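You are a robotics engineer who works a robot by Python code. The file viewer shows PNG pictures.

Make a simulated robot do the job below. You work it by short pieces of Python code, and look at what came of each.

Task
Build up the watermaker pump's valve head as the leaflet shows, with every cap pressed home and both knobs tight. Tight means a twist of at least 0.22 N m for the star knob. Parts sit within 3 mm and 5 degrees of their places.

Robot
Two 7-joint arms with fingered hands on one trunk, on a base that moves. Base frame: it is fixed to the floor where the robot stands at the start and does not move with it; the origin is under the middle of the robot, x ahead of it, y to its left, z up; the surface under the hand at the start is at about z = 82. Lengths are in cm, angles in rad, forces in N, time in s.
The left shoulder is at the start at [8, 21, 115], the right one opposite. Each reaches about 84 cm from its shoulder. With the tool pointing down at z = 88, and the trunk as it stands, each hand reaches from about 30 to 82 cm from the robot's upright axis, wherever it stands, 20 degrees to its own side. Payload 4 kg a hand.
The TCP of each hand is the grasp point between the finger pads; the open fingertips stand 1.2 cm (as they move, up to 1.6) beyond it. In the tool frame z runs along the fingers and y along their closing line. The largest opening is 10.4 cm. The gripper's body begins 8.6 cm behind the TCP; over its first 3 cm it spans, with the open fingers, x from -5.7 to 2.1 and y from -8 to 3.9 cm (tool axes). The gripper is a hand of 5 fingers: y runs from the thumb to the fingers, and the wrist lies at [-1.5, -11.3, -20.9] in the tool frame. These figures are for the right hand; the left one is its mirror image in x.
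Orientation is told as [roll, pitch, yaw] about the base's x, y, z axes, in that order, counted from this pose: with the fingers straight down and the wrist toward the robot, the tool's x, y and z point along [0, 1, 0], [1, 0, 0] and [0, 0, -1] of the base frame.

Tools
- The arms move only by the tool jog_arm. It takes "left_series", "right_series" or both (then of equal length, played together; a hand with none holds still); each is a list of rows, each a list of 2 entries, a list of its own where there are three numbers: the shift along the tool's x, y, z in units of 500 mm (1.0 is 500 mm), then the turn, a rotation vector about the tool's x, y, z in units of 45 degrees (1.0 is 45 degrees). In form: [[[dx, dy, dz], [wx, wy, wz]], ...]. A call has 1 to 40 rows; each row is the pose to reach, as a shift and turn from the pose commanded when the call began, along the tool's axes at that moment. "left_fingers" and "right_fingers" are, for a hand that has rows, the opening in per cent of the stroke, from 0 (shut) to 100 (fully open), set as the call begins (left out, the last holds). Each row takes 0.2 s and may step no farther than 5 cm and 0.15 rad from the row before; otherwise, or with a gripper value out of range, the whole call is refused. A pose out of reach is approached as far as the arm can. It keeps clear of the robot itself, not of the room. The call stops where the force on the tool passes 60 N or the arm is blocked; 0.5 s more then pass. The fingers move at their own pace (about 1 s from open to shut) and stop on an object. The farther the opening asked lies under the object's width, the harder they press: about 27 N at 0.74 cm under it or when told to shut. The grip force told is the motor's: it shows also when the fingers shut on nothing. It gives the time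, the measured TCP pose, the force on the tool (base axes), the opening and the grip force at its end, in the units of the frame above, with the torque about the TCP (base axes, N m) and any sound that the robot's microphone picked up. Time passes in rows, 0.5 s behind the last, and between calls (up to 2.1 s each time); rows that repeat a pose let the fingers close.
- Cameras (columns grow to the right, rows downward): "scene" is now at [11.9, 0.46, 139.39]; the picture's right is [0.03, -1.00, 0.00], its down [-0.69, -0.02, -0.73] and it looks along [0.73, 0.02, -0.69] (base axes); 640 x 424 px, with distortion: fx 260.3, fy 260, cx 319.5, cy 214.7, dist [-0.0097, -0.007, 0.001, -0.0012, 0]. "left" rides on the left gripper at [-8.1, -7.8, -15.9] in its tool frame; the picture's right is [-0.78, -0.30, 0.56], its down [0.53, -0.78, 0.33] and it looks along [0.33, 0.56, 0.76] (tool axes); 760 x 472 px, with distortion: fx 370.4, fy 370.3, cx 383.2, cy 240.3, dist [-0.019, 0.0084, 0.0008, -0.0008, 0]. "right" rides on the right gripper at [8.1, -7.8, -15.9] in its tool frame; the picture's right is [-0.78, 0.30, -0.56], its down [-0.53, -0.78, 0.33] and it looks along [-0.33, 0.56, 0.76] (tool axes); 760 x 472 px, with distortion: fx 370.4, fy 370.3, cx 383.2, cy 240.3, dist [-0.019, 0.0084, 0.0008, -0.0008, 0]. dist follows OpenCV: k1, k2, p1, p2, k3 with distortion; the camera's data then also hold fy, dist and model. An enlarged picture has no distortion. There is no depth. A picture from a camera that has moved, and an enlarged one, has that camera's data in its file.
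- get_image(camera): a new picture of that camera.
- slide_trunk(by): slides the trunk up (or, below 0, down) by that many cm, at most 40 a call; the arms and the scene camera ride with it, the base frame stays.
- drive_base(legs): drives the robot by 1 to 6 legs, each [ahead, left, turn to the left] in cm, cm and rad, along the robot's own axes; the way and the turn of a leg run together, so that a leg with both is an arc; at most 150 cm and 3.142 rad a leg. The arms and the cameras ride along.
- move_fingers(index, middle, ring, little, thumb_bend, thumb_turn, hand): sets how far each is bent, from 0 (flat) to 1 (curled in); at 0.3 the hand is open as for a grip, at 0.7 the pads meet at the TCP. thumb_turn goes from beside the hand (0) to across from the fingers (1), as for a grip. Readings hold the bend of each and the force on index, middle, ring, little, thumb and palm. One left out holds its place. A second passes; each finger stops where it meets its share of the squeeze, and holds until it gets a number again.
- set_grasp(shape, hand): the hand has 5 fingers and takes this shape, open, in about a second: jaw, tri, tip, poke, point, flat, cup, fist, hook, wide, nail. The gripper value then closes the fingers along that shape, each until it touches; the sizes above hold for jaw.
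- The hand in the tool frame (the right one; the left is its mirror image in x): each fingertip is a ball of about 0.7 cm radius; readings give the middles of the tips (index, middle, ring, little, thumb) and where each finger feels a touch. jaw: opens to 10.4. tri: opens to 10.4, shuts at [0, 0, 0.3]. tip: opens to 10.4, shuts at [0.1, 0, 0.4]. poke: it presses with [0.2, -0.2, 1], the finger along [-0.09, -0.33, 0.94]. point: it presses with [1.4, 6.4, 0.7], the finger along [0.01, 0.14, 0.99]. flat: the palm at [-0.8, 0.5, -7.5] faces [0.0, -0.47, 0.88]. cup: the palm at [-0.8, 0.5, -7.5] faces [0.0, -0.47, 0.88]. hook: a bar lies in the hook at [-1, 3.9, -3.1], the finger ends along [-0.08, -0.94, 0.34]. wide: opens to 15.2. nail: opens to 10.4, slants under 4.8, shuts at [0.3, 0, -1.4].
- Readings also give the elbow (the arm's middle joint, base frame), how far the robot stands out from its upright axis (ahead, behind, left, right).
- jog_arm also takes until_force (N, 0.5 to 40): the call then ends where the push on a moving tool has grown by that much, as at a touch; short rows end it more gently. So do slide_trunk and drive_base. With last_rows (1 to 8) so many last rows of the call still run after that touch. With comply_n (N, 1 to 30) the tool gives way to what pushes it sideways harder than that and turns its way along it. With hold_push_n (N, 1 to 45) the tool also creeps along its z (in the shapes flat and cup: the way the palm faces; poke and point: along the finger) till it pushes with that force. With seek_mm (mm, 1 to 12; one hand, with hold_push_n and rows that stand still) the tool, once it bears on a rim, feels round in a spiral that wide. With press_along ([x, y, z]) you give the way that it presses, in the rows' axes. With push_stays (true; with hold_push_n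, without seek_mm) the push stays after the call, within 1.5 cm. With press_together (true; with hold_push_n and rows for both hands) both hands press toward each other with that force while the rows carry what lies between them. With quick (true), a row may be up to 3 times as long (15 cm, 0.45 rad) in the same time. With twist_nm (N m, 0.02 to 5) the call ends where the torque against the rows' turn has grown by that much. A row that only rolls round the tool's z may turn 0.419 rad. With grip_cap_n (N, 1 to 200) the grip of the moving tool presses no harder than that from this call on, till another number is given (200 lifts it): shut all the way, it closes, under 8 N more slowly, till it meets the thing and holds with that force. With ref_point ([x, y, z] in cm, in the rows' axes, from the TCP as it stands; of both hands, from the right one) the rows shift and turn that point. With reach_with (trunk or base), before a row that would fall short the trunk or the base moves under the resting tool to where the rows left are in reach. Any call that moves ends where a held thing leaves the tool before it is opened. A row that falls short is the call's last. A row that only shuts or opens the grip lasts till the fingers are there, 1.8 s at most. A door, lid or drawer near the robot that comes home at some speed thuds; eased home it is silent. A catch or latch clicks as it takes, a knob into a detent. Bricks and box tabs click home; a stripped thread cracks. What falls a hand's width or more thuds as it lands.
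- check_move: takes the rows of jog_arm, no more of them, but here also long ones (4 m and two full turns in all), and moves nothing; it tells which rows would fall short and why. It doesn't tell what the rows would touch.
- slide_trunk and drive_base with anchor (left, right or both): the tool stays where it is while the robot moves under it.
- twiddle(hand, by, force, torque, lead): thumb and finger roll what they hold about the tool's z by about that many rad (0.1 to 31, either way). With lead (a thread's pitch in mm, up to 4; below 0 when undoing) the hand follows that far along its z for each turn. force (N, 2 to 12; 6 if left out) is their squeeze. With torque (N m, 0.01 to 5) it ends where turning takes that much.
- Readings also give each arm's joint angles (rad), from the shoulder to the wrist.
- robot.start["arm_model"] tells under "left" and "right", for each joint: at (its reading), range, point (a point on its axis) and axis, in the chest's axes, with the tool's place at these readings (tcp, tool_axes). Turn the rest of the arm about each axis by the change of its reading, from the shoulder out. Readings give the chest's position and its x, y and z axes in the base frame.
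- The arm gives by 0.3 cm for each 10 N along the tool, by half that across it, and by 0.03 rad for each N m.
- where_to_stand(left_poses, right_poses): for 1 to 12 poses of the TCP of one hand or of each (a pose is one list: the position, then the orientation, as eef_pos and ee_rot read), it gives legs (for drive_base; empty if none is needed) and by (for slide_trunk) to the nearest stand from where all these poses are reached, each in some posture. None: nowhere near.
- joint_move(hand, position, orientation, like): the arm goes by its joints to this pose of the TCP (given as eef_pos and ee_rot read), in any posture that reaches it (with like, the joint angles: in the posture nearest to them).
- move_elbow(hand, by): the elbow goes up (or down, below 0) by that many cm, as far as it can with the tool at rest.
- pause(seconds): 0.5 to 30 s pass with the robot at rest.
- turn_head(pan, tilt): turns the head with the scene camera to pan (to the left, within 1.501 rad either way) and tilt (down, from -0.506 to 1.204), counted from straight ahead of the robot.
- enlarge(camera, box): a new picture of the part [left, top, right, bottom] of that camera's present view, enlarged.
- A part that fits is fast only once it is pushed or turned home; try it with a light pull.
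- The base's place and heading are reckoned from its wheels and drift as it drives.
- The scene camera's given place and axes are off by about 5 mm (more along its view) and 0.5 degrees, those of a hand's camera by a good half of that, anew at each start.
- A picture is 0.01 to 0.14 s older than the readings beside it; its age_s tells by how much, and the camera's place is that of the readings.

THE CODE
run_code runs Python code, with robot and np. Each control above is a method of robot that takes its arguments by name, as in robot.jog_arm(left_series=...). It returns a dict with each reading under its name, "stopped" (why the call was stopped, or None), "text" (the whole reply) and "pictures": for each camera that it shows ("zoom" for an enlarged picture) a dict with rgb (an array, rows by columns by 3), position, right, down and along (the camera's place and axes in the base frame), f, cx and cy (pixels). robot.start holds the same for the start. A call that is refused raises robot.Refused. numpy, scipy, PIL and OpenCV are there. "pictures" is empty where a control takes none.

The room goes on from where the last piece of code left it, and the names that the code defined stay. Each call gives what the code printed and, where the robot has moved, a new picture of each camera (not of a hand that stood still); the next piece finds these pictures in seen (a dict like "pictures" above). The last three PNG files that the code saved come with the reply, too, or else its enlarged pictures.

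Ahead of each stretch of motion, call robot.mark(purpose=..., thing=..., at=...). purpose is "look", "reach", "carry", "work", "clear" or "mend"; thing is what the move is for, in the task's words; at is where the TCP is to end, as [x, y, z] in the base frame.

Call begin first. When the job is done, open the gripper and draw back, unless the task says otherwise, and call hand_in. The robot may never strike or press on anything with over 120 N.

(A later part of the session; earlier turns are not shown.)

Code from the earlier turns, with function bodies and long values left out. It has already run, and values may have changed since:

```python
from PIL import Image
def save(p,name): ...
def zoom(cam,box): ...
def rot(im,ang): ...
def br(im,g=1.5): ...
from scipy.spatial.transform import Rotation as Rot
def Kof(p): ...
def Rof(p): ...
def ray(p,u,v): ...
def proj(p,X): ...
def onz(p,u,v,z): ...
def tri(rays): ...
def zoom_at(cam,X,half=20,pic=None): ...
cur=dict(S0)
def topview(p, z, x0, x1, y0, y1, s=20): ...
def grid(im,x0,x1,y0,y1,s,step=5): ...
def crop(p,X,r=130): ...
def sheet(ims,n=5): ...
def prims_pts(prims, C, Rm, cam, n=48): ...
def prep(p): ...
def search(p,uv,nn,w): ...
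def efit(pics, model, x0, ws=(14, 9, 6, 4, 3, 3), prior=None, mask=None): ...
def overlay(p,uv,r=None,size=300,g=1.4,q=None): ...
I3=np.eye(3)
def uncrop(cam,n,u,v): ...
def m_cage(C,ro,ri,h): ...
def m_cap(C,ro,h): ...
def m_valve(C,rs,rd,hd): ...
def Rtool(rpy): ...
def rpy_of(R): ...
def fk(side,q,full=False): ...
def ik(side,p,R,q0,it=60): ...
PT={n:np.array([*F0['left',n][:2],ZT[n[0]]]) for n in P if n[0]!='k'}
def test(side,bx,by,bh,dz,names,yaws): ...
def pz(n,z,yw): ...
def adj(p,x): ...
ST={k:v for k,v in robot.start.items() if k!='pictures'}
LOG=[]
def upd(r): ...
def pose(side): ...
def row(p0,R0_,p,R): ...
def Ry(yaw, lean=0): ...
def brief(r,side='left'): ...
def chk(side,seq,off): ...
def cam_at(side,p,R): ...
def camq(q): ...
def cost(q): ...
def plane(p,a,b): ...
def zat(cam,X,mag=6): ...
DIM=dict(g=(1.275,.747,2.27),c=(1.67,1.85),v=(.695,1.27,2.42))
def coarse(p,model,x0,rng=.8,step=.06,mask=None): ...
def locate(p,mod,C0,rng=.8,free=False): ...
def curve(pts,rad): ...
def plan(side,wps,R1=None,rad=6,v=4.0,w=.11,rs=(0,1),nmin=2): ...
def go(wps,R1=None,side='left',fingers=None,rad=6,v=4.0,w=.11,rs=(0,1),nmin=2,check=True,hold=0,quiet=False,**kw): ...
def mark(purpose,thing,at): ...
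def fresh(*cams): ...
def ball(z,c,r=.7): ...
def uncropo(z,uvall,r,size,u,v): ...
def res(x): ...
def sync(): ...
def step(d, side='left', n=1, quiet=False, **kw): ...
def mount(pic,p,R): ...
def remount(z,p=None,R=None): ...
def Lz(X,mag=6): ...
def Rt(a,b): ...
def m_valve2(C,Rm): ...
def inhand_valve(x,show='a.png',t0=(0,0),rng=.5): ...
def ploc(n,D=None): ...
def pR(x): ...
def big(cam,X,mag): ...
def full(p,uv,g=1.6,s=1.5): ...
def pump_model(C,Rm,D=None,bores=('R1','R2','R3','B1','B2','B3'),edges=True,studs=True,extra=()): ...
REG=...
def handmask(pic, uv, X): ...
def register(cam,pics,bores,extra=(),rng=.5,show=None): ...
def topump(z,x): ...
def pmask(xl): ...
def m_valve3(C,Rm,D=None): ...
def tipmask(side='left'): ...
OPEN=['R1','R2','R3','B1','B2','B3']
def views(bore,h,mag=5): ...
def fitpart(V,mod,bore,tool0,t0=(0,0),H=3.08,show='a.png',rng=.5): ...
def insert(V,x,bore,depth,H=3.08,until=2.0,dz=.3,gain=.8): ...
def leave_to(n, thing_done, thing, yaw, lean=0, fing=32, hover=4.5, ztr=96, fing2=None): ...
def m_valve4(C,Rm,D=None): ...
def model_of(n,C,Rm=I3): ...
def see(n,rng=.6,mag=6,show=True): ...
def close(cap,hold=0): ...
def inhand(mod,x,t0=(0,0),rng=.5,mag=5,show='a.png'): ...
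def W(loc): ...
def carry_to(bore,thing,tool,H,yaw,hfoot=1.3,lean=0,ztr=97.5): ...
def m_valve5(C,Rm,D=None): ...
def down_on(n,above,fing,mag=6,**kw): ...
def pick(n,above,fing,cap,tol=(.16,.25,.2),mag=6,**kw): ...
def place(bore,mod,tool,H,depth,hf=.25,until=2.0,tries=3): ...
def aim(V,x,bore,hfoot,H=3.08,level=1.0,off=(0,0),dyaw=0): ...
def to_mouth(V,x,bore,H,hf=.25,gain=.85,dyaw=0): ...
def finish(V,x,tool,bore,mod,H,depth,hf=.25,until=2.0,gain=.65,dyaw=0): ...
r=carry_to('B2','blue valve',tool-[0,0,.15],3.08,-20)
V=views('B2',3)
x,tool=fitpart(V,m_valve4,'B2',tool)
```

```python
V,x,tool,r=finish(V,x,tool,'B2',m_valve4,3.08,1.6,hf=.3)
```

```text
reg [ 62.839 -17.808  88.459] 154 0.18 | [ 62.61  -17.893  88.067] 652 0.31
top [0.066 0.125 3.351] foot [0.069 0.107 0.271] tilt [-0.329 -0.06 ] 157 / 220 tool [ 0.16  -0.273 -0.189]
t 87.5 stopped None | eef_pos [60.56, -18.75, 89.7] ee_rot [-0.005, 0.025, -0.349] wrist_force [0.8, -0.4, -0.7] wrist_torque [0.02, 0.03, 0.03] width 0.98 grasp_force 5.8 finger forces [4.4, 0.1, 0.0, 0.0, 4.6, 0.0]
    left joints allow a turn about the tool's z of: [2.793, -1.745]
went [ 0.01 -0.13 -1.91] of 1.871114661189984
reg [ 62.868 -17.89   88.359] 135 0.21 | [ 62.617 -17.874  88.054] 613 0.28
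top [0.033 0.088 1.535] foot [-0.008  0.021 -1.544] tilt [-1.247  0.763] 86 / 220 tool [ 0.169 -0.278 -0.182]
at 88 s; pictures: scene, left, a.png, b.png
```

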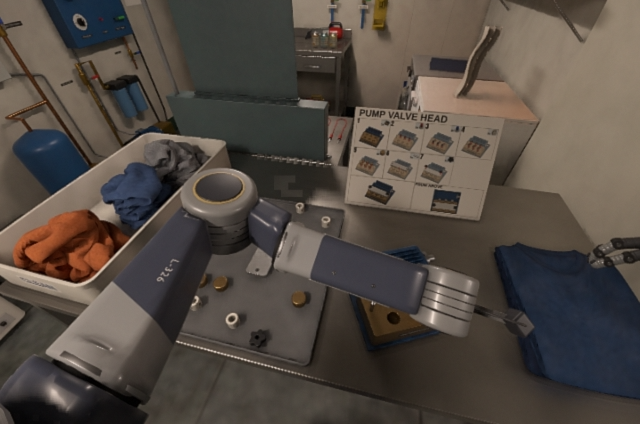

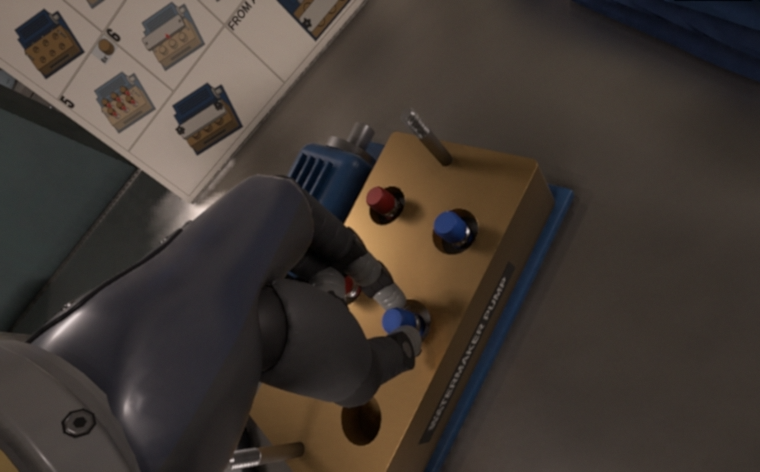

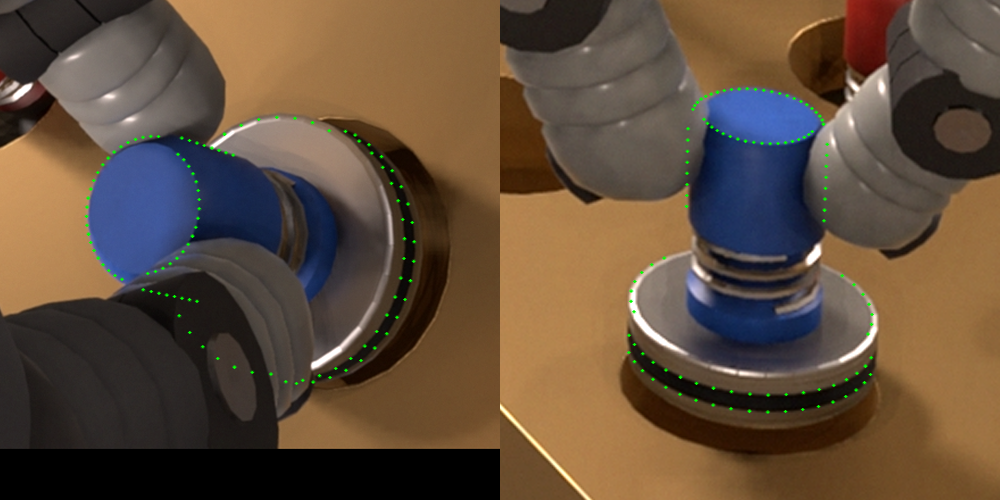

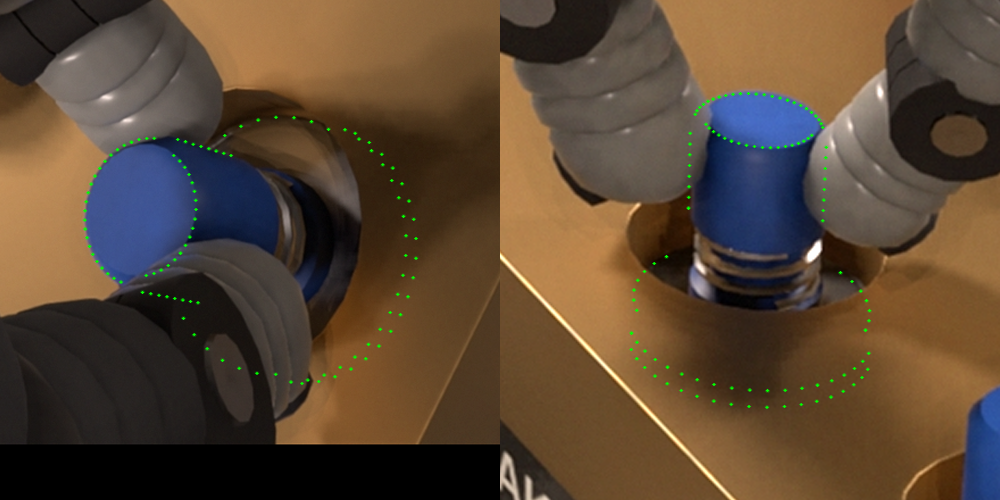

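```python
r=leave_to('b3','blue valve','blue valve',-10,fing=27,fing2=36,ztr=98)
x,tool=pick('b3',.42,28,6)
assert ST['left_grasp_force']>3
r=carry_to('B1','blue valve',tool-[0,0,.15],3.08,-40,ztr=98.5)
V=views('B1',3); x,tool=fitpart(V,m_valve4,'B1',tool)
Image.fromarray(br(V['r']['rgb'])).save('b.png'); print(ST['chest position'])
```

```text
t 94.0 stopped None | eef_pos [88.72, 32.37, 89.9] ee_rot [-0.002, 0.006, -0.177] wrist_force [0.6, -0.9, 0.9] wrist_torque [0.0, -0.02, 0.03] width 3.75 grasp_force 0.0 finger forces [0.0, 0.0, 0.1, 0.1, 0.1, 0.0]
    left joints allow a turn about the tool's z of: [1.047, -1.92]
b3 at [88.779 32.371 85.65 ] d [-0.163 -0.141  0.03 ] free z 85.69 73 / 110 tool [0.02  0.084 4.25 ]
b3 at [88.989 32.512 85.61 ] d [ 0.047 -0.    -0.01 ] free z 85.60 69 / 110 tool [-0.041  0.047 -0.07 ]
left over [-0.07   0.049 -0.   ]
t 96.4 stopped None | eef_pos [88.94, 32.57, 85.52] ee_rot [-0.002, 0.006, -0.177] wrist_force [0.1, 0.1, 0.1] wrist_torque [0.03, 0.0, 0.0] width 1.11 grasp_force 6.2 finger forces [5.1, 0.0, 0.1, 0.0, 5.1, 0.1]
    left joints allow a turn about the tool's z of: [0.873, -1.92]
[[-0.1, 0.85, 0.42], [0.93, -0.41, -4.96], [-0.02, -1.5, 0.29]]
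t 100.7 stopped None | eef_pos [58.86, -13.25, 92.28] ee_rot [0.002, -0.001, -0.693] wrist_force [0.8, -0.5, -0.2] wrist_torque [0.0, -0.01, 0.0] width 0.86 grasp_force 6.1 finger forces [5.9, 0.1, 0.1, 0.0, 5.7, 0.0]
    left joints allow a turn about the tool's z of: [3.491, -2.269]
reg [ 62.937 -17.854  88.331] 163 0.25 | [ 62.615 -17.878  88.059] 627 0.32
top [-0.38  -0.065  4.26 ] foot [-0.387  0.051  1.182] tilt [2.154 0.136] 152 / 220 tool [-0.185 -0.198 -0.266]
[23.22, 0.03, 117.17]
at 101 s; pictures: scene, left, a.png, b.png
```

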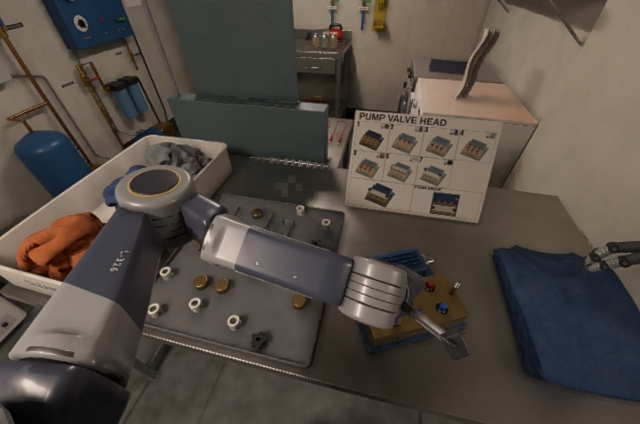

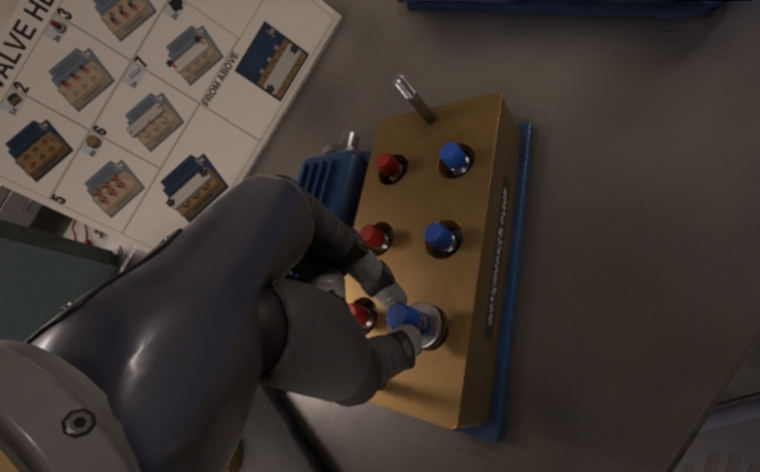

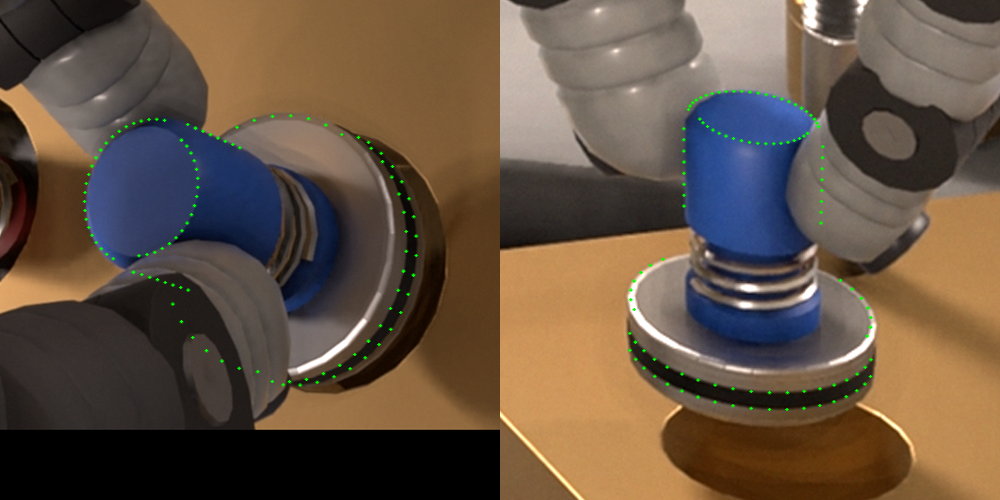

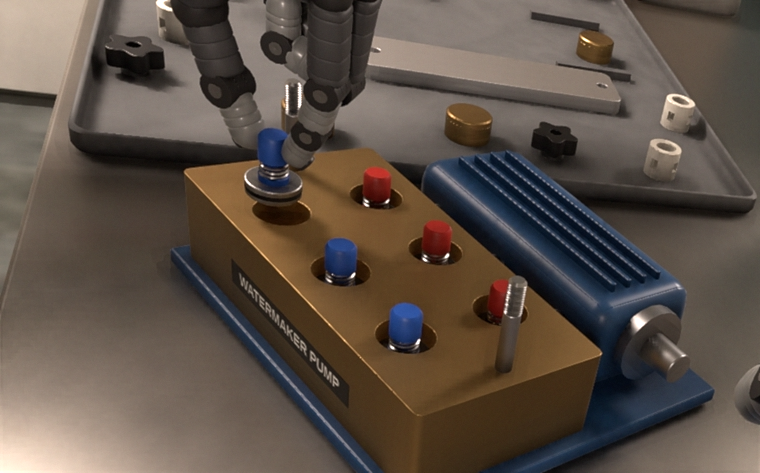

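```python
V,x,tool,r=finish(V,x,tool,'B1',m_valve4,3.08,1.55,hf=.3)
```

```text
reg [ 62.877 -17.931  88.421] 159 0.26 | [ 62.607 -17.878  88.056] 603 0.34
top [-0.019 -0.138  3.481] foot [-0.006 -0.138  0.401] tilt [-0.008 -0.236] 152 / 220 tool [-0.189 -0.199 -0.273]
t 103.5 stopped None | eef_pos [59.14, -13.15, 89.7] ee_rot [-0.017, -0.032, -0.693] wrist_force [0.0, 1.7, 0.1] wrist_torque [0.03, 0.0, 0.02] width 0.86 grasp_force 5.9 finger forces [5.4, 0.0, 0.1, 0.0, 5.5, 0.1]
    left joints allow a turn about the tool's z of: [0.698, -2.094]
went [-0.05  0.17 -1.91] of 1.9506229524690066
reg [ 62.944 -17.769  88.462] 121 0.18 | [ 62.635 -17.844  88.026] 674 0.32
top [-0.174 -0.068  1.531] foot [-0.03  -0.052 -1.545] tilt [ 0.306 -2.675] 78 / 220 tool [-0.255 -0.238 -0.319]
at 104 s; pictures: scene, left, a.png, b.png
```

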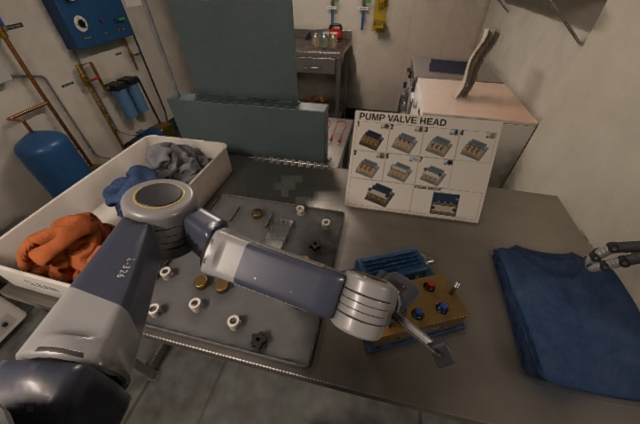

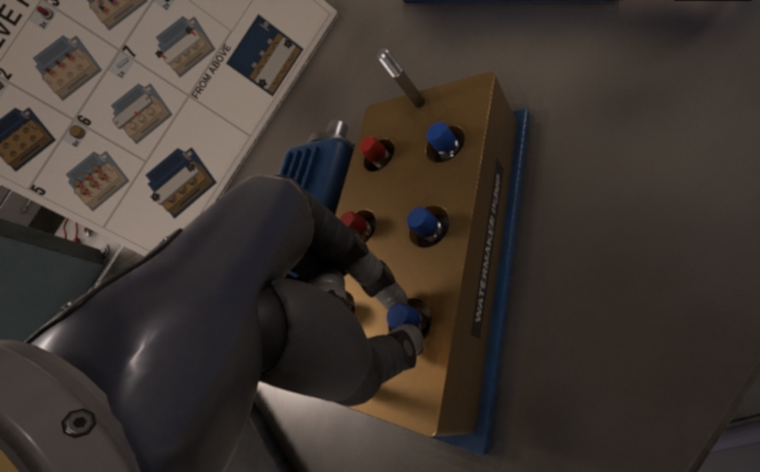

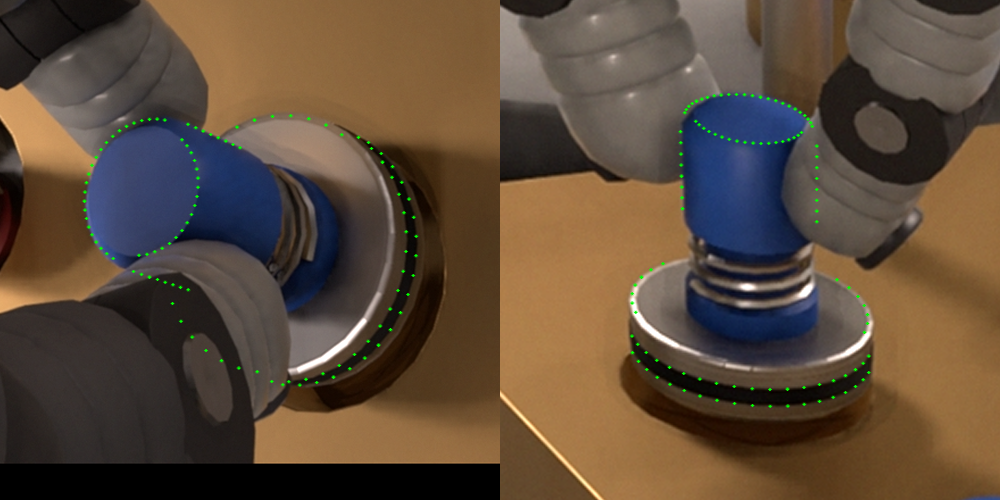

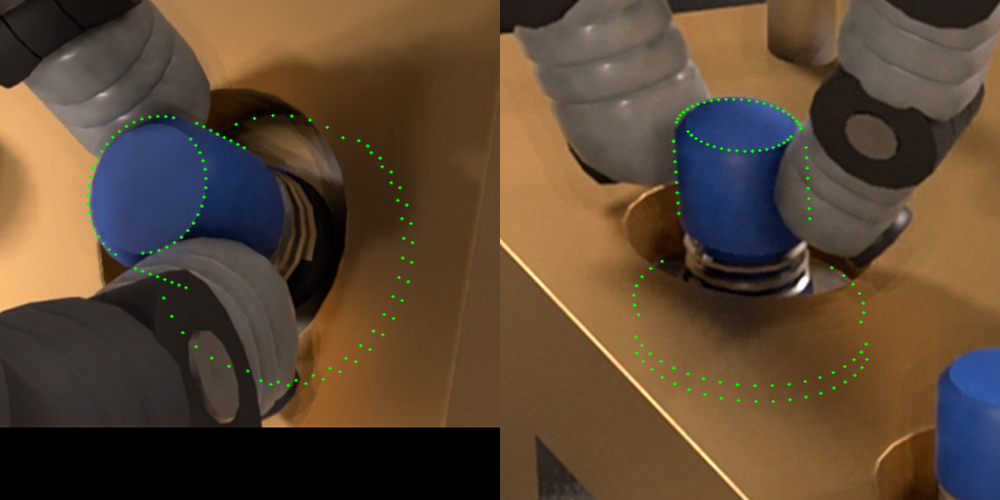

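```python
def m_cage2(C,Rm,D=None):
    ro,ri,h=D or DIM['g']
    return [([('c',0,ro,'all'),('c',0,ri,'all'),('s',-h+.2,-.2,ro),('c',-h,ro,'near')],C,Rm)]
r=leave_to('g1','blue valve','cage',-25,fing=27,fing2=46,ztr=98,hover=5)
fresh('right','scene'); Wr=lambda loc:REG['right'][:3]+pR(REG['right'])@np.array(loc,float)
zr=big('right',Wr([0,0,1]),3.2); xr_,ir=register('right',[zr],OPEN,rng=.4); zp=topump(zr,xr_)
uvs=[]
for b in OPEN:
    y,inf=efit([zp],lambda y:[([('c',-.06,.655,'far'),('c',0,.575,(-1.2,1.2)),('s',-1.1,-.25,.695)],ploc(b)+[y[0],y[1],y[2]],I3)],[0,0,1.35],ws=(6,4,3,2),prior=lambda y:y[:2]/.02)
    print(b,y,inf['inl'],inf['n']); uvs.append(inf['uv'][0])
Image.fromarray(full(zp,np.vstack(uvs),s=1.3)).save('c.png')
x,tool=pick('g1',.45,40,6)
xx,tool=inhand(m_cage2,x)
```

```text
t 108.8 stopped None | eef_pos [59.0, 20.9, 89.79] ee_rot [0.002, -0.006, -0.441] wrist_force [0.0, -0.2, 0.4] wrist_torque [0.0, -0.02, -0.01] width 4.63 grasp_force 0.1 finger forces [0.1, 0.0, 0.1, 0.0, 0.0, 0.0]
    left joints allow a turn about the tool's z of: [3.84, -1.047]
R1 [-0.001  0.001  1.415] 60 58
R2 [-0.003  0.003  1.444] 60 58
R3 [ 0.051 -0.003  1.376] 35 58
B1 [-0.03   0.002  1.396] 59 58
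B2 [-0.021  0.004  1.454] 60 58
B3 [-0.069  0.001  1.415] 59 58
g1 at [58.856 20.951 84.941] d [-0.125  0.218  0.021] free z 84.97 132 / 136 tool [-0.025 -0.181  4.848]
g1 at [58.941 20.675 84.92 ] d [-0.04  -0.058  0.   ] free z 84.92 109 / 136 tool [-0.026  0.026 -0.24 ]
left over [-0.057  0.023 -0.14 ]
t 111.5 stopped None | eef_pos [58.92, 20.73, 84.7] ee_rot [0.002, -0.006, -0.441] wrist_force [1.1, 0.0, 0.1] wrist_torque [0.0, 0.01, 0.0] width 1.72 grasp_force 6.2 finger forces [6.1, 0.0, 0.0, 0.0, 6.1, 0.1]
    left joints allow a turn about the tool's z of: [0.349, -1.222]
[[-0.05, 1.41, 0.46], [0.94, -0.35, -5.04], [-0.03, -1.84, 0.33]]
top [58.624 20.81  85.028] tilt [-0.291 -1.165] 82 136 tool [-0.053 -0.3   -0.33 ]
at 111 s; pictures: scene, left, c.png, a.png
```

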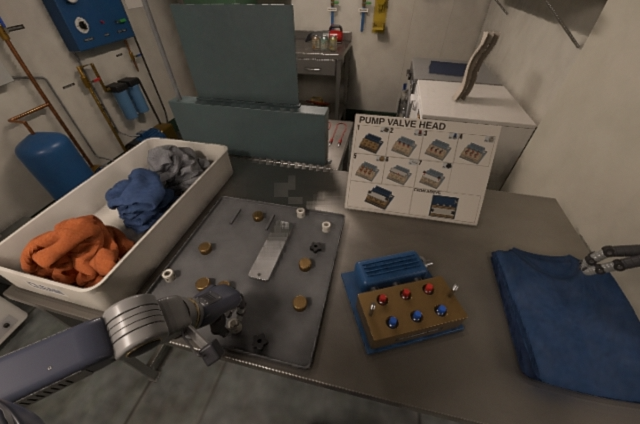

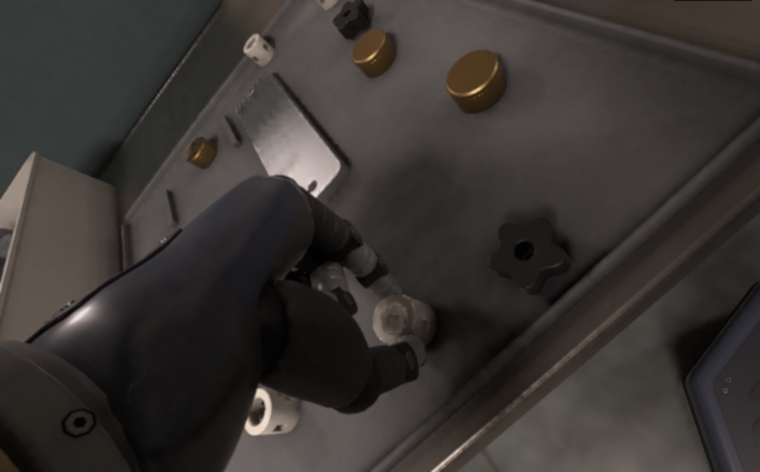

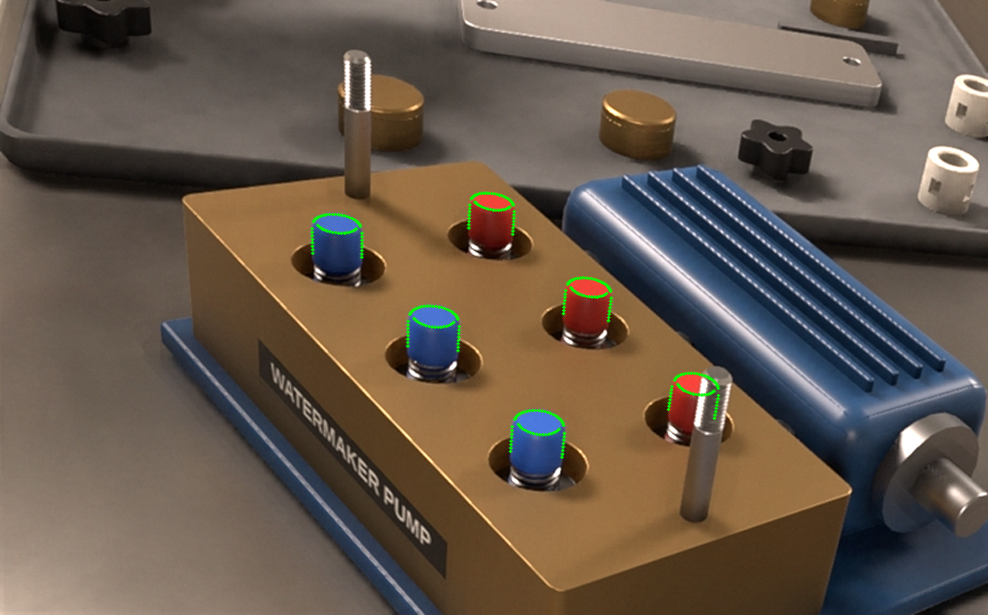

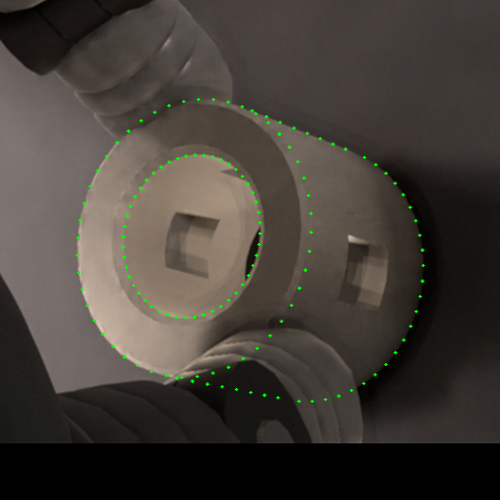

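```python
HG=2.36
r=carry_to('R3','cage',tool,HG,-25,hfoot=2.2); print([r['left_fingertips'][i] for i in (0,4)])
V=views('R3',3.5); x,tool=fitpart(V,m_cage2,'R3',tool,H=HG)
```

```text
t 113.0 stopped stopped in row 6 (left hand): the held thing left the tool; the commanded pose is now the measured one | eef_pos [59.02, 19.15, 95.27] ee_rot [0.005, -0.006, -0.441] wrist_force [-0.1, 1.1, -0.5] wrist_torque [-0.03, -0.04, 0.01] width 0.31 grasp_force 0.0 finger forces [0.1, 0.1, 0.0, 0.1, 0.1, 0.0]
    left joints allow a turn about the tool's z of: [3.84, -1.92] / stopped in row 6 (left hand): the held thing left the tool; the commanded pose is now the measured one
[[-0.05, 0.86, 0.38], [0.08, -1.14, 0.26]]
reg [ 62.98 -17.63  88.33] 3 0.00 | [ 62.558 -17.789  88.03 ] 700 0.31
views disagree [ 5.295 36.172  7.149] [ 4.595 35.472  7.149] [0.22797505362702977, 0.22797505362703013]
numpy/_core/fromnumeric.py:3860: RuntimeWarning: Mean of empty slice.
  return _methods._mean(a, axis=axis, dtype=dtype,
numpy/_core/_methods.py:144: RuntimeWarning: invalid value encountered in scalar divide
  ret = ret.dtype.type(ret / rcount)
top [ 2.688 41.774  7.149] foot [ 2.688 41.774  4.789] tilt [0. 0.] 0 / 272 tool [-0.759 -0.351 -0.332]
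at 113 s; pictures: scene, left, a.png
```

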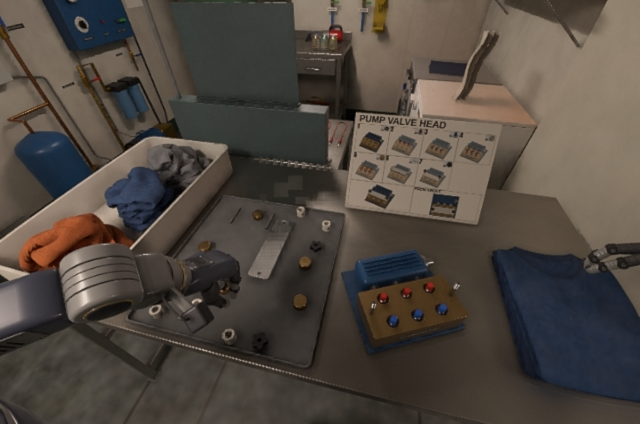

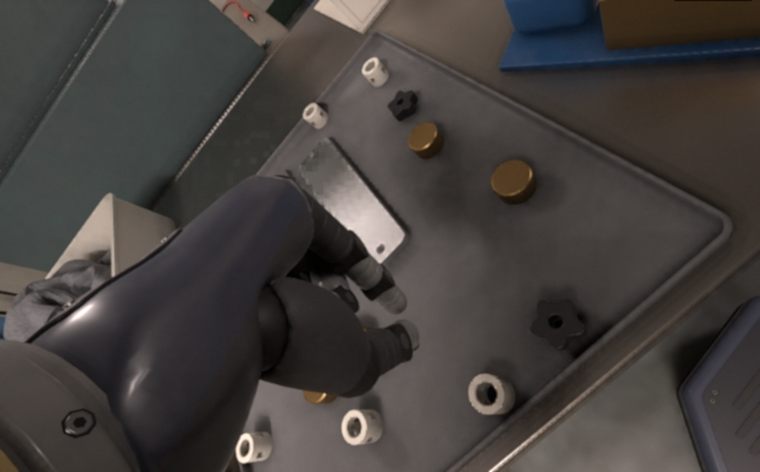

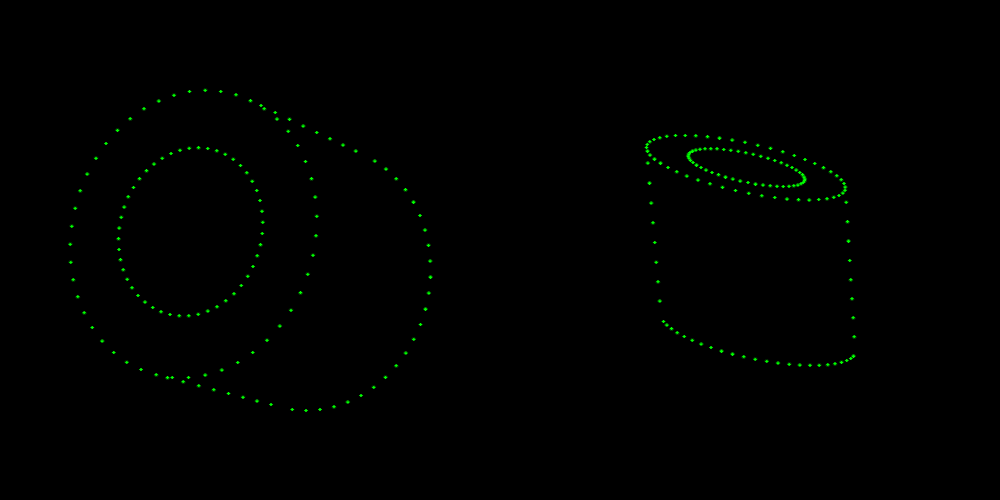

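```python
fresh('left','right','scene')
c0=onz(cur['left'],486,392,84.9); print(c0)
PT['g1']=np.array([c0[0],c0[1],84.92]); x,inf,z=see('g1',.9)
xx,_=inhand(m_cage2,x,show='a.png')
zr=big('right',x+[2,0,-1],6); Image.fromarray(br(zr['rgb'],1.4)).save('b.png')
zs=big('scene',x+[2,0,-1],6); Image.fromarray(br(zs['rgb'],1.4)).save('c.png')
for l in LOG[-2:]: print(l['text'])
```

```text
[55.634 21.295 84.9  ]
g1 at [55.989 21.256 84.936] d [ 0.355 -0.038  0.016] free z 84.96 131 / 136 tool [ 0.559 -3.702 10.315]
top [55.991 21.251 84.945] tilt [0.23  0.158] 133 136 tool [ 0.556 -3.698 10.306]
t: 111.5
left_eef_pos: [58.92, 20.73, 84.7]
left_ee_rot: [0.002, -0.006, -0.441]
left_wrist_force: [1.1, 0.0, 0.1]
left_mean force: [0.14, -0.09, -0.07]
left_wrist_torque: [0.0, 0.01, 0.0]
left_width: 1.72
left_grasp_force: 6.2
left_shape: tip
left_bend: [0.63, 0.95, 0.98, 0.99, 0.62, 1.0]
left_finger forces: [6.1, 0.0, 0.0, 0.0, 6.1, 0.1]
left_fingertips: [[-0.05, 1.41, 0.46], [0.94, -0.35, -5.04], [2.51, -0.69, -5.91], [3.67, -0.83, -6.51], [-0.03, -1.84, 0.33]]
left_touch: [[-0.01, 1.05, 0.35], -, -, -, [0.05, -1.38, 0.35]]
left_joint angles: [1.506, 1.274, -2.079, 2.225, 0.679, -0.794, 0.565]
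left_elbow: [30.6, 50.37, 110.39]
right_eef_pos: [59.28, -50.31, 101.04]
right_ee_rot: [0.413, -0.313, 0.795]
right_wrist_force: [-0.6, 0.7, 0.3]
right_mean force: [0.05, 0.03, -0.12]
right_wrist_torque: [0.0, -0.01, -0.03]
right_width: 10.36
right_grasp_force: 0.1
right_shape: jaw
right_bend: [0.3, 0.3, 0.3, 0.3, 0.3, 0.97]
right_finger forces: [0.1, 0.0, 0.0, 0.1, 0.0, 0.0]
right_fingertips: [[0.54, 5.81, 0.25], [-1.05, 5.89, 0.41], [-2.93, 5.86, 0.03], [-4.31, 5.76, -1.92], [-0.04, -5.9, 0.16]]
right_joint angles: [1.499, 1.356, -1.196, 0.803, 2.194, -1.934, -1.201]
right_elbow: [31.35, -50.06, 111.0]
left joints allow a turn about the tool's z of: [0.349, -1.222]
trunk travel left (down, up): [-55.4, 28.6]
robot x, y, heading: [22.6, -0.09, 0.008]
stands out: [44.1, 27.0, 57.2, 75.3]
chest position: [23.01, 0.05, 118.17]
chest axes: [[1.0, 0.0098, -0.0015], [-0.0098, 1.0, 0.0007], [0.0015, -0.0007, 1.0]]
head pan, tilt: [0.035, 0.752]
t: 113.0
left_eef_pos: [59.02, 19.15, 95.27]
left_ee_rot: [0.005, -0.006, -0.441]
left_wrist_force: [-0.1, 1.1, -0.5]
left_wrist_torque: [-0.03, -0.04, 0.01]
left_width: 0.31
left_grasp_force: 0.0
left_shape: tip
left_bend: [0.68, 0.93, 0.95, 0.97, 0.68, 1.0]
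left_finger forces: [0.1, 0.1, 0.0, 0.1, 0.1, 0.0]
left_fingertips: [[-0.05, 0.86, 0.38], [0.88, -0.39, -4.8], [2.52, -0.75, -5.59], [3.61, -0.8, -6.23], [0.08, -1.14, 0.26]]
left_joint angles: [1.391, 1.571, -1.655, 2.363, 1.129, -0.963, 0.653]
left_elbow: [33.94, 51.32, 118.06]
right_eef_pos: [59.19, -50.2, 101.29]
right_ee_rot: [0.41, -0.314, 0.796]
right_wrist_force: [-1.2, 0.1, -1.2]
right_wrist_torque: [0.0, -0.03, -0.02]
right_width: 10.36
right_grasp_force: 0.0
right_shape: jaw
right_bend: [0.3, 0.3, 0.3, 0.3, 0.3, 0.97]
right_finger forces: [0.1, 0.0, 0.0, 0.0, 0.0, 0.0]
right_fingertips: [[0.54, 5.81, 0.25], [-1.05, 5.89, 0.41], [-2.93, 5.86, 0.03], [-4.31, 5.76, -1.92], [-0.04, -5.9, 0.16]]
right_joint angles: [1.503, 1.367, -1.192, 0.808, 2.203, -1.937, -1.189]
right_elbow: [31.27, -49.97, 110.8]
left joints allow a turn about the tool's z of: [3.84, -1.92]
trunk travel left (down, up): [-55.2, 28.8]
robot x, y, heading: [22.61, -0.1, 0.006]
stands out: [43.9, 27.0, 57.3, 75.1]
chest position: [22.96, 0.15, 117.76]
chest axes: [[1.0, 0.0095, -0.0002], [-0.0095, 1.0, -0.0005], [0.0002, 0.0005, 1.0]]
head pan, tilt: [0.035, 0.752]
stopped in row 6 (left hand): the held thing left the tool; the commanded pose is now the measured one
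at 113 s; pictures: a.png, b.png, c.png
```

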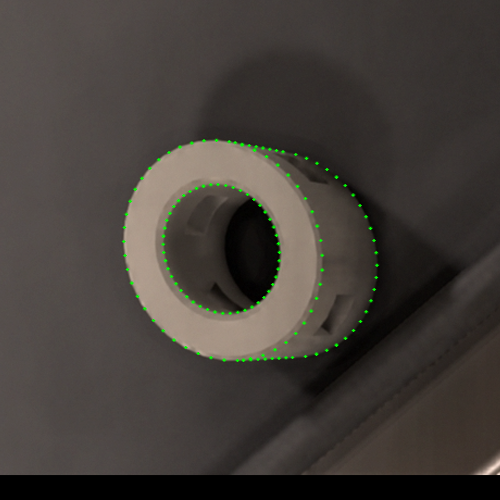

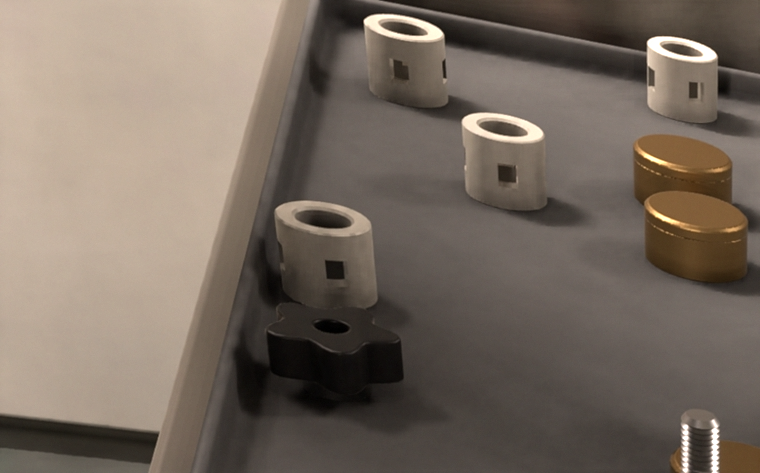

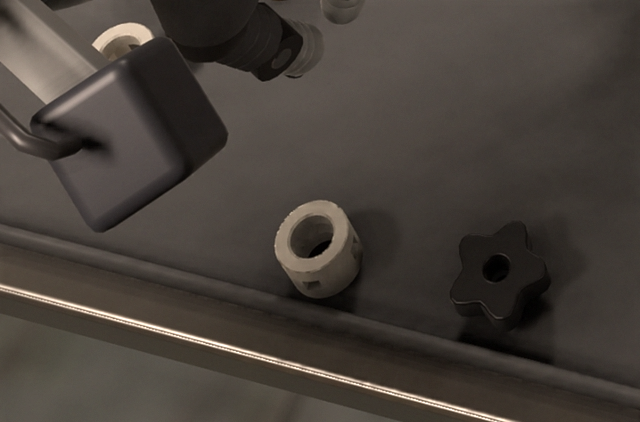

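```python
PT['g1']=x
mark('mend','cage',PT['g1'])
r=upd(robot.set_grasp(shape='tri',hand='left')); print(r['left_fingertips'])
r=go([PT['g1']+[0,0,4.5]],Ry(-45),fingers=44,v=3); print(r['left_fingertips'])
x,inf,z=see('g1'); fresh('right'); zr=big('right',x+[0,0,4],5); Image.fromarray(br(zr['rgb'],1.4)).save('b.png')
```

```text
[[-0.88, 5.34, 0.49], [1.0, 5.14, 0.34], [2.51, -0.64, -5.44], [3.61, -0.8, -6.23], [0.0, -5.84, 0.15]]
t 115.6 stopped None | eef_pos [55.85, 21.09, 89.6] ee_rot [0.007, 0.0, -0.781] wrist_force [-0.1, 0.2, -0.1] wrist_torque [0.03, 0.01, 0.0] width 4.64 grasp_force 0.1 finger forces [0.1, 0.0, 0.1, 0.0, 0.1, 0.0]
    left joints allow a turn about the tool's z of: [3.665, -1.396]
[[-0.83, 3.06, 0.41], [0.91, 3.07, 0.44], [2.51, -0.64, -5.44], [3.57, -0.82, -6.13], [-0.05, -2.98, 0.27]]
g1 at [56.179 21.272 84.936] d [0.19  0.016 0.   ] free z 85.24 131 / 136 tool [0.328 0.105 4.667]
at 116 s; pictures: scene, left, a.png, b.png
```

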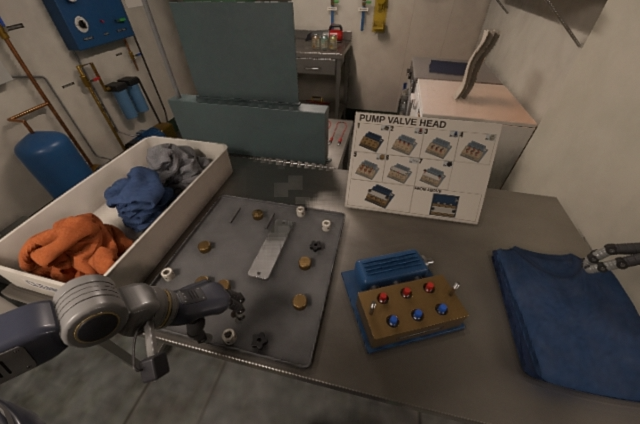

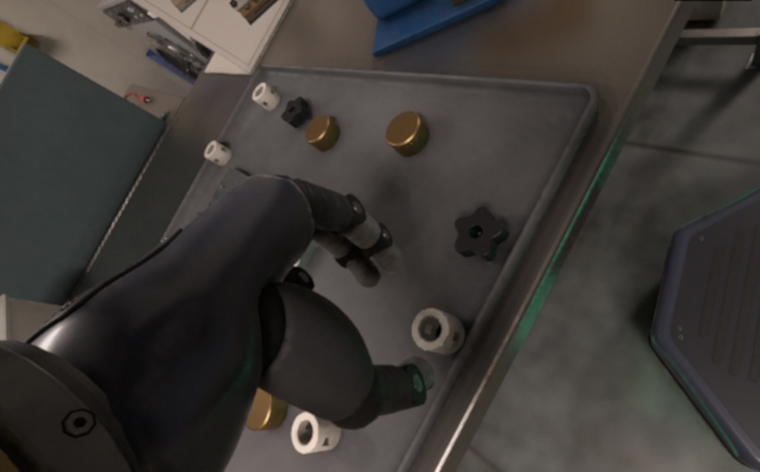

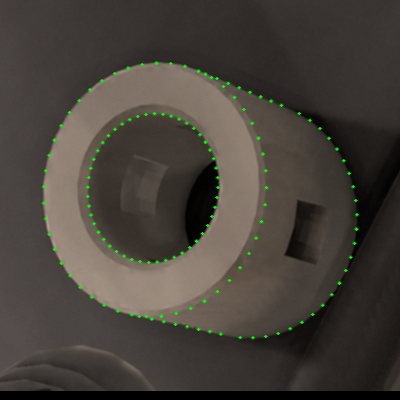

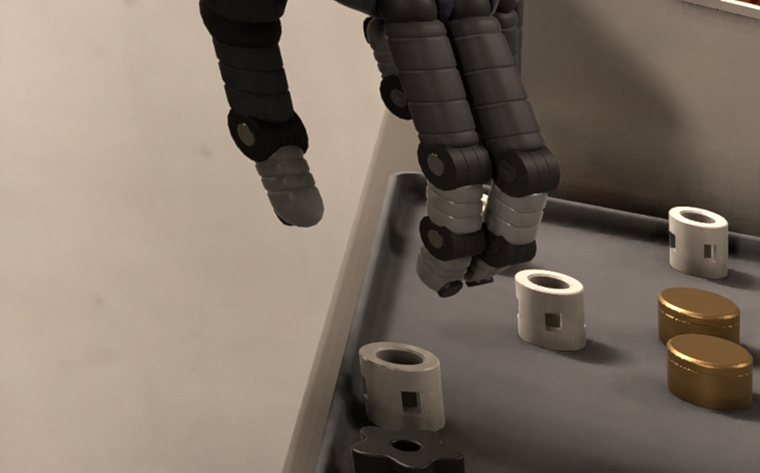

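```python
def see(n,rng=.6,mag=6,show=True):
    fresh('left'); z=Lz(PT[n]-[0,0,1],mag)
    x,inf=locate(z,lambda x:model_of(n,x),PT[n],rng); x3,inf3=efit([z],lambda x:model_of(n,x),x,ws=(8,6,4,3,3),mask=tipmask())
    w=.85 if n[0]=='g' else .4
    p,R=pose('left'); xm=((1-w)*x+w*x3) if abs(x3[2]-x[2])<.45 else x
    print(n,'at',xm,'d',xm-PT[n],'free z %.2f'%x3[2],inf3['inl'],'/',inf3['n'],'tool',R.T@(xm-p))
    if show: Image.fromarray(overlay(z,inf3['uv'][0],size=400)).save('a.png')
    return xm,inf3,z
PT['g1'][2]=84.92
TC=np.array([0.,.08,.35])
x,tool=pick('g1',.6,40,6,until_force=3); print(ST.get('left_touch'))
xx,tool=inhand(m_cage2,x)
mark('carry','cage',W(ploc('R3')+[0,0,1.3]))
r=step([0,0,1.0],n=3,hold=1); print([r['left_fingertips'][i] for i in (0,1,4)],r.get('left_touch'))
xx,tool=inhand(m_cage2,xx[:3]+[0,0,1],show='b.png')
fresh('right'); zr=big('right',xx[:3],6); Image.fromarray(br(crop(zr,xx[:3]-[0,0,.5],170),1.4).repeat(2,0).repeat(2,1)).save('c.png')
```

```text
g1 at [56.056 21.271 85.19 ] d [0.067 0.015 0.27 ] free z 85.24 131 / 136 tool [0.243 0.019 4.412]
g1 at [56.046 21.378 84.962] d [0.057 0.122 0.042] free z 84.97 111 / 136 tool [ 0.102  0.175 -0.192]
left over [0.097 0.095 0.058]
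t 119.5 stopped None | eef_pos [55.85, 21.43, 84.78] ee_rot [0.004, 0.003, -0.778] wrist_force [-0.2, -0.4, 1.0] wrist_torque [0.02, -0.01, -0.01] width 1.76 grasp_force 6.2 finger forces [2.7, 3.8, 0.0, 0.1, 6.1, 0.0]
    left joints allow a turn about the tool's z of: [3.665, -1.745]
[[-0.81, 1.38, 0.44], [0.79, 1.52, 0.45], [-0.03, -1.8, 0.33]]
[[-0.65, 0.93, 0.39], [0.66, 1.03, 0.42], None, None, [0.07, -1.32, 0.27]]
top [55.802 21.606 85.011] tilt [0.2   0.391] 76 136 tool [ 0.093 -0.158 -0.23 ]
t 120.8 stopped None | eef_pos [55.93, 21.36, 85.93] ee_rot [0.004, 0.001, -0.778] wrist_force [0.3, -0.1, 0.2] wrist_torque [0.01, 0.01, -0.02] width 1.6 grasp_force 5.8 finger forces [2.8, 3.8, 0.0, 0.0, 6.0, 0.0]
    left joints allow a turn about the tool's z of: [3.665, -1.745]
[[-0.81, 1.38, 0.44], [0.79, 1.54, 0.41], [-0.03, -1.89, 0.3]] [[-0.56, 0.88, 0.36], [0.71, 0.96, 0.44], None, None, [0.04, -1.25, 0.36]]
top [55.857 21.576 86.128] tilt [-0.558 -0.357] 84 136 tool [ 0.104 -0.204 -0.198]
at 121 s; pictures: scene, left, a.png, b.png, c.png
```

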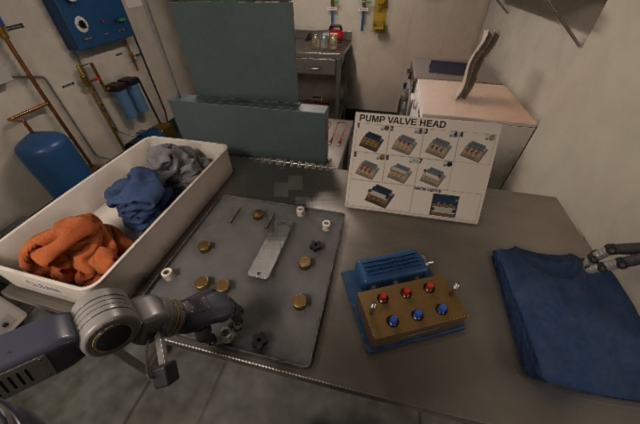

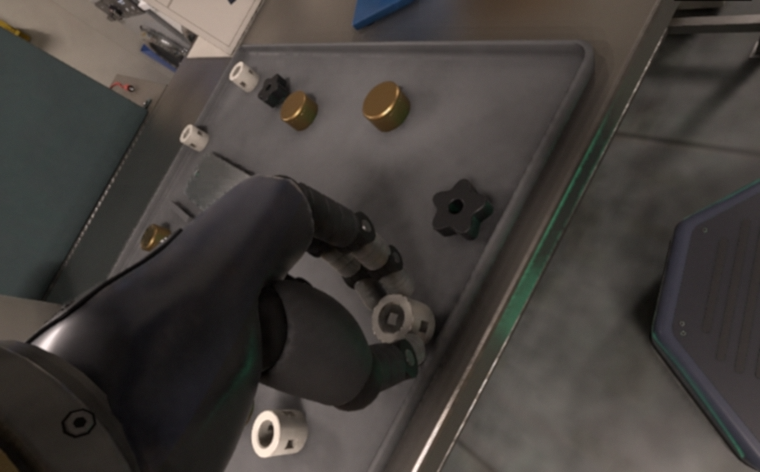

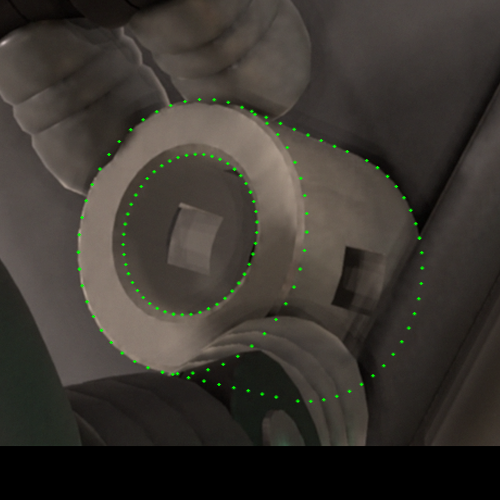

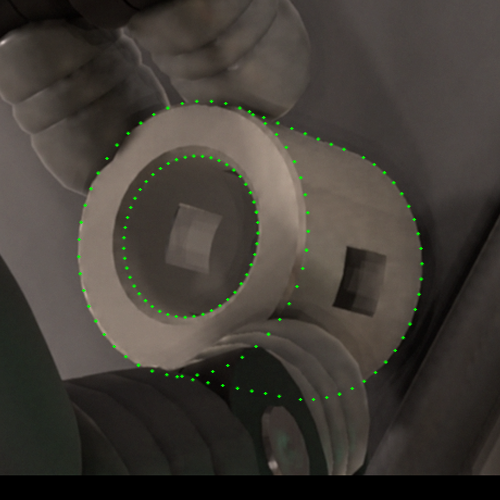

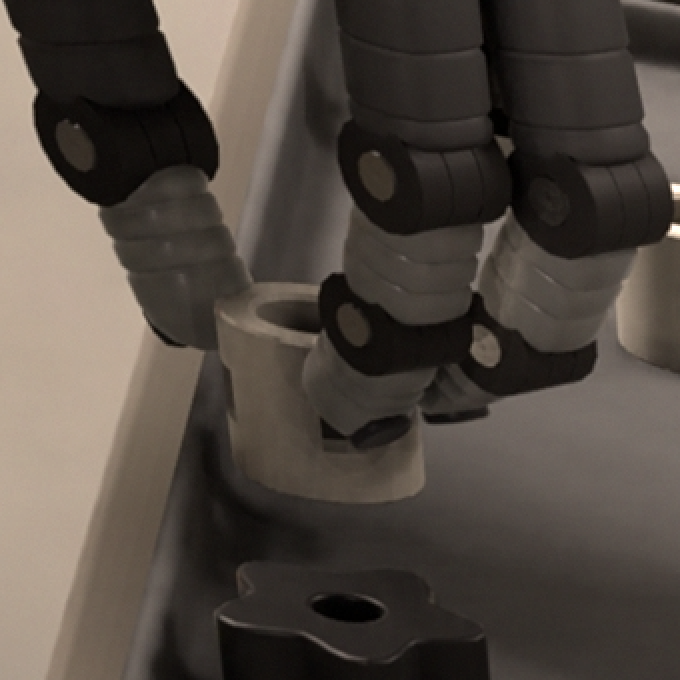

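```python
def carry_to(bore,thing,tool,H,yaw,hfoot=1.3,lean=0,ztr=97.5,v=3.6,lift=True):
    p,R=pose('left'); R1=Ry(yaw,lean); tg=W(ploc(bore)+[0,0,hfoot+H])-R1@np.array(tool)
    mark('carry',thing,tg-[0,0,hfoot+1.0])
    # rise on a slant, so that the part stays low over the tray and is high only near the studs
    d=tg[:2]-p[:2]; L=np.linalg.norm(d); u=d/L
    wps=[[p[0],p[1],89.5]]
    if p[1]>8: wps.append([*(p[:2]+d*(p[1]-1)/(p[1]-tg[1])),ztr])
    else: wps=[[p[0],p[1],ztr]]
    r=go(wps+[[tg[0],tg[1],ztr],tg],R1,rad=7,rs=(.1,.9),v=v)
    if r['stopped']: raise RuntimeError(r['stopped'])
    return r
r=carry_to('R3','cage',tool,HG,-25,hfoot=2.2); print([r['left_fingertips'][i] for i in (0,1,4)])
V=views('R3',3.5); x,tool=fitpart(V,m_cage2,'R3',tool,H=HG)
```

```text
t 124.7 stopped None | eef_pos [66.97, -23.12, 92.5] ee_rot [-0.001, -0.006, -0.44] wrist_force [0.6, 0.0, -0.4] wrist_torque [-0.01, -0.02, -0.01] width 1.7 grasp_force 6.6 finger forces [2.4, 3.7, 0.0, 0.1, 5.6, 0.0]
    left joints allow a turn about the tool's z of: [1.92, -1.396]
[[-0.81, 1.38, 0.44], [0.79, 1.54, 0.41], [-0.11, -1.8, 0.27]]
reg [ 62.898 -17.975  88.268] 230 0.32 | [ 62.588 -17.787  88.111] 667 0.31
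top [-0.048 -0.245  4.333] foot [-0.095 -0.254  1.973] tilt [-0.222  1.153] 150 / 272 tool [ 0.157 -0.094 -0.065]
at 125 s; pictures: scene, left, a.png
```

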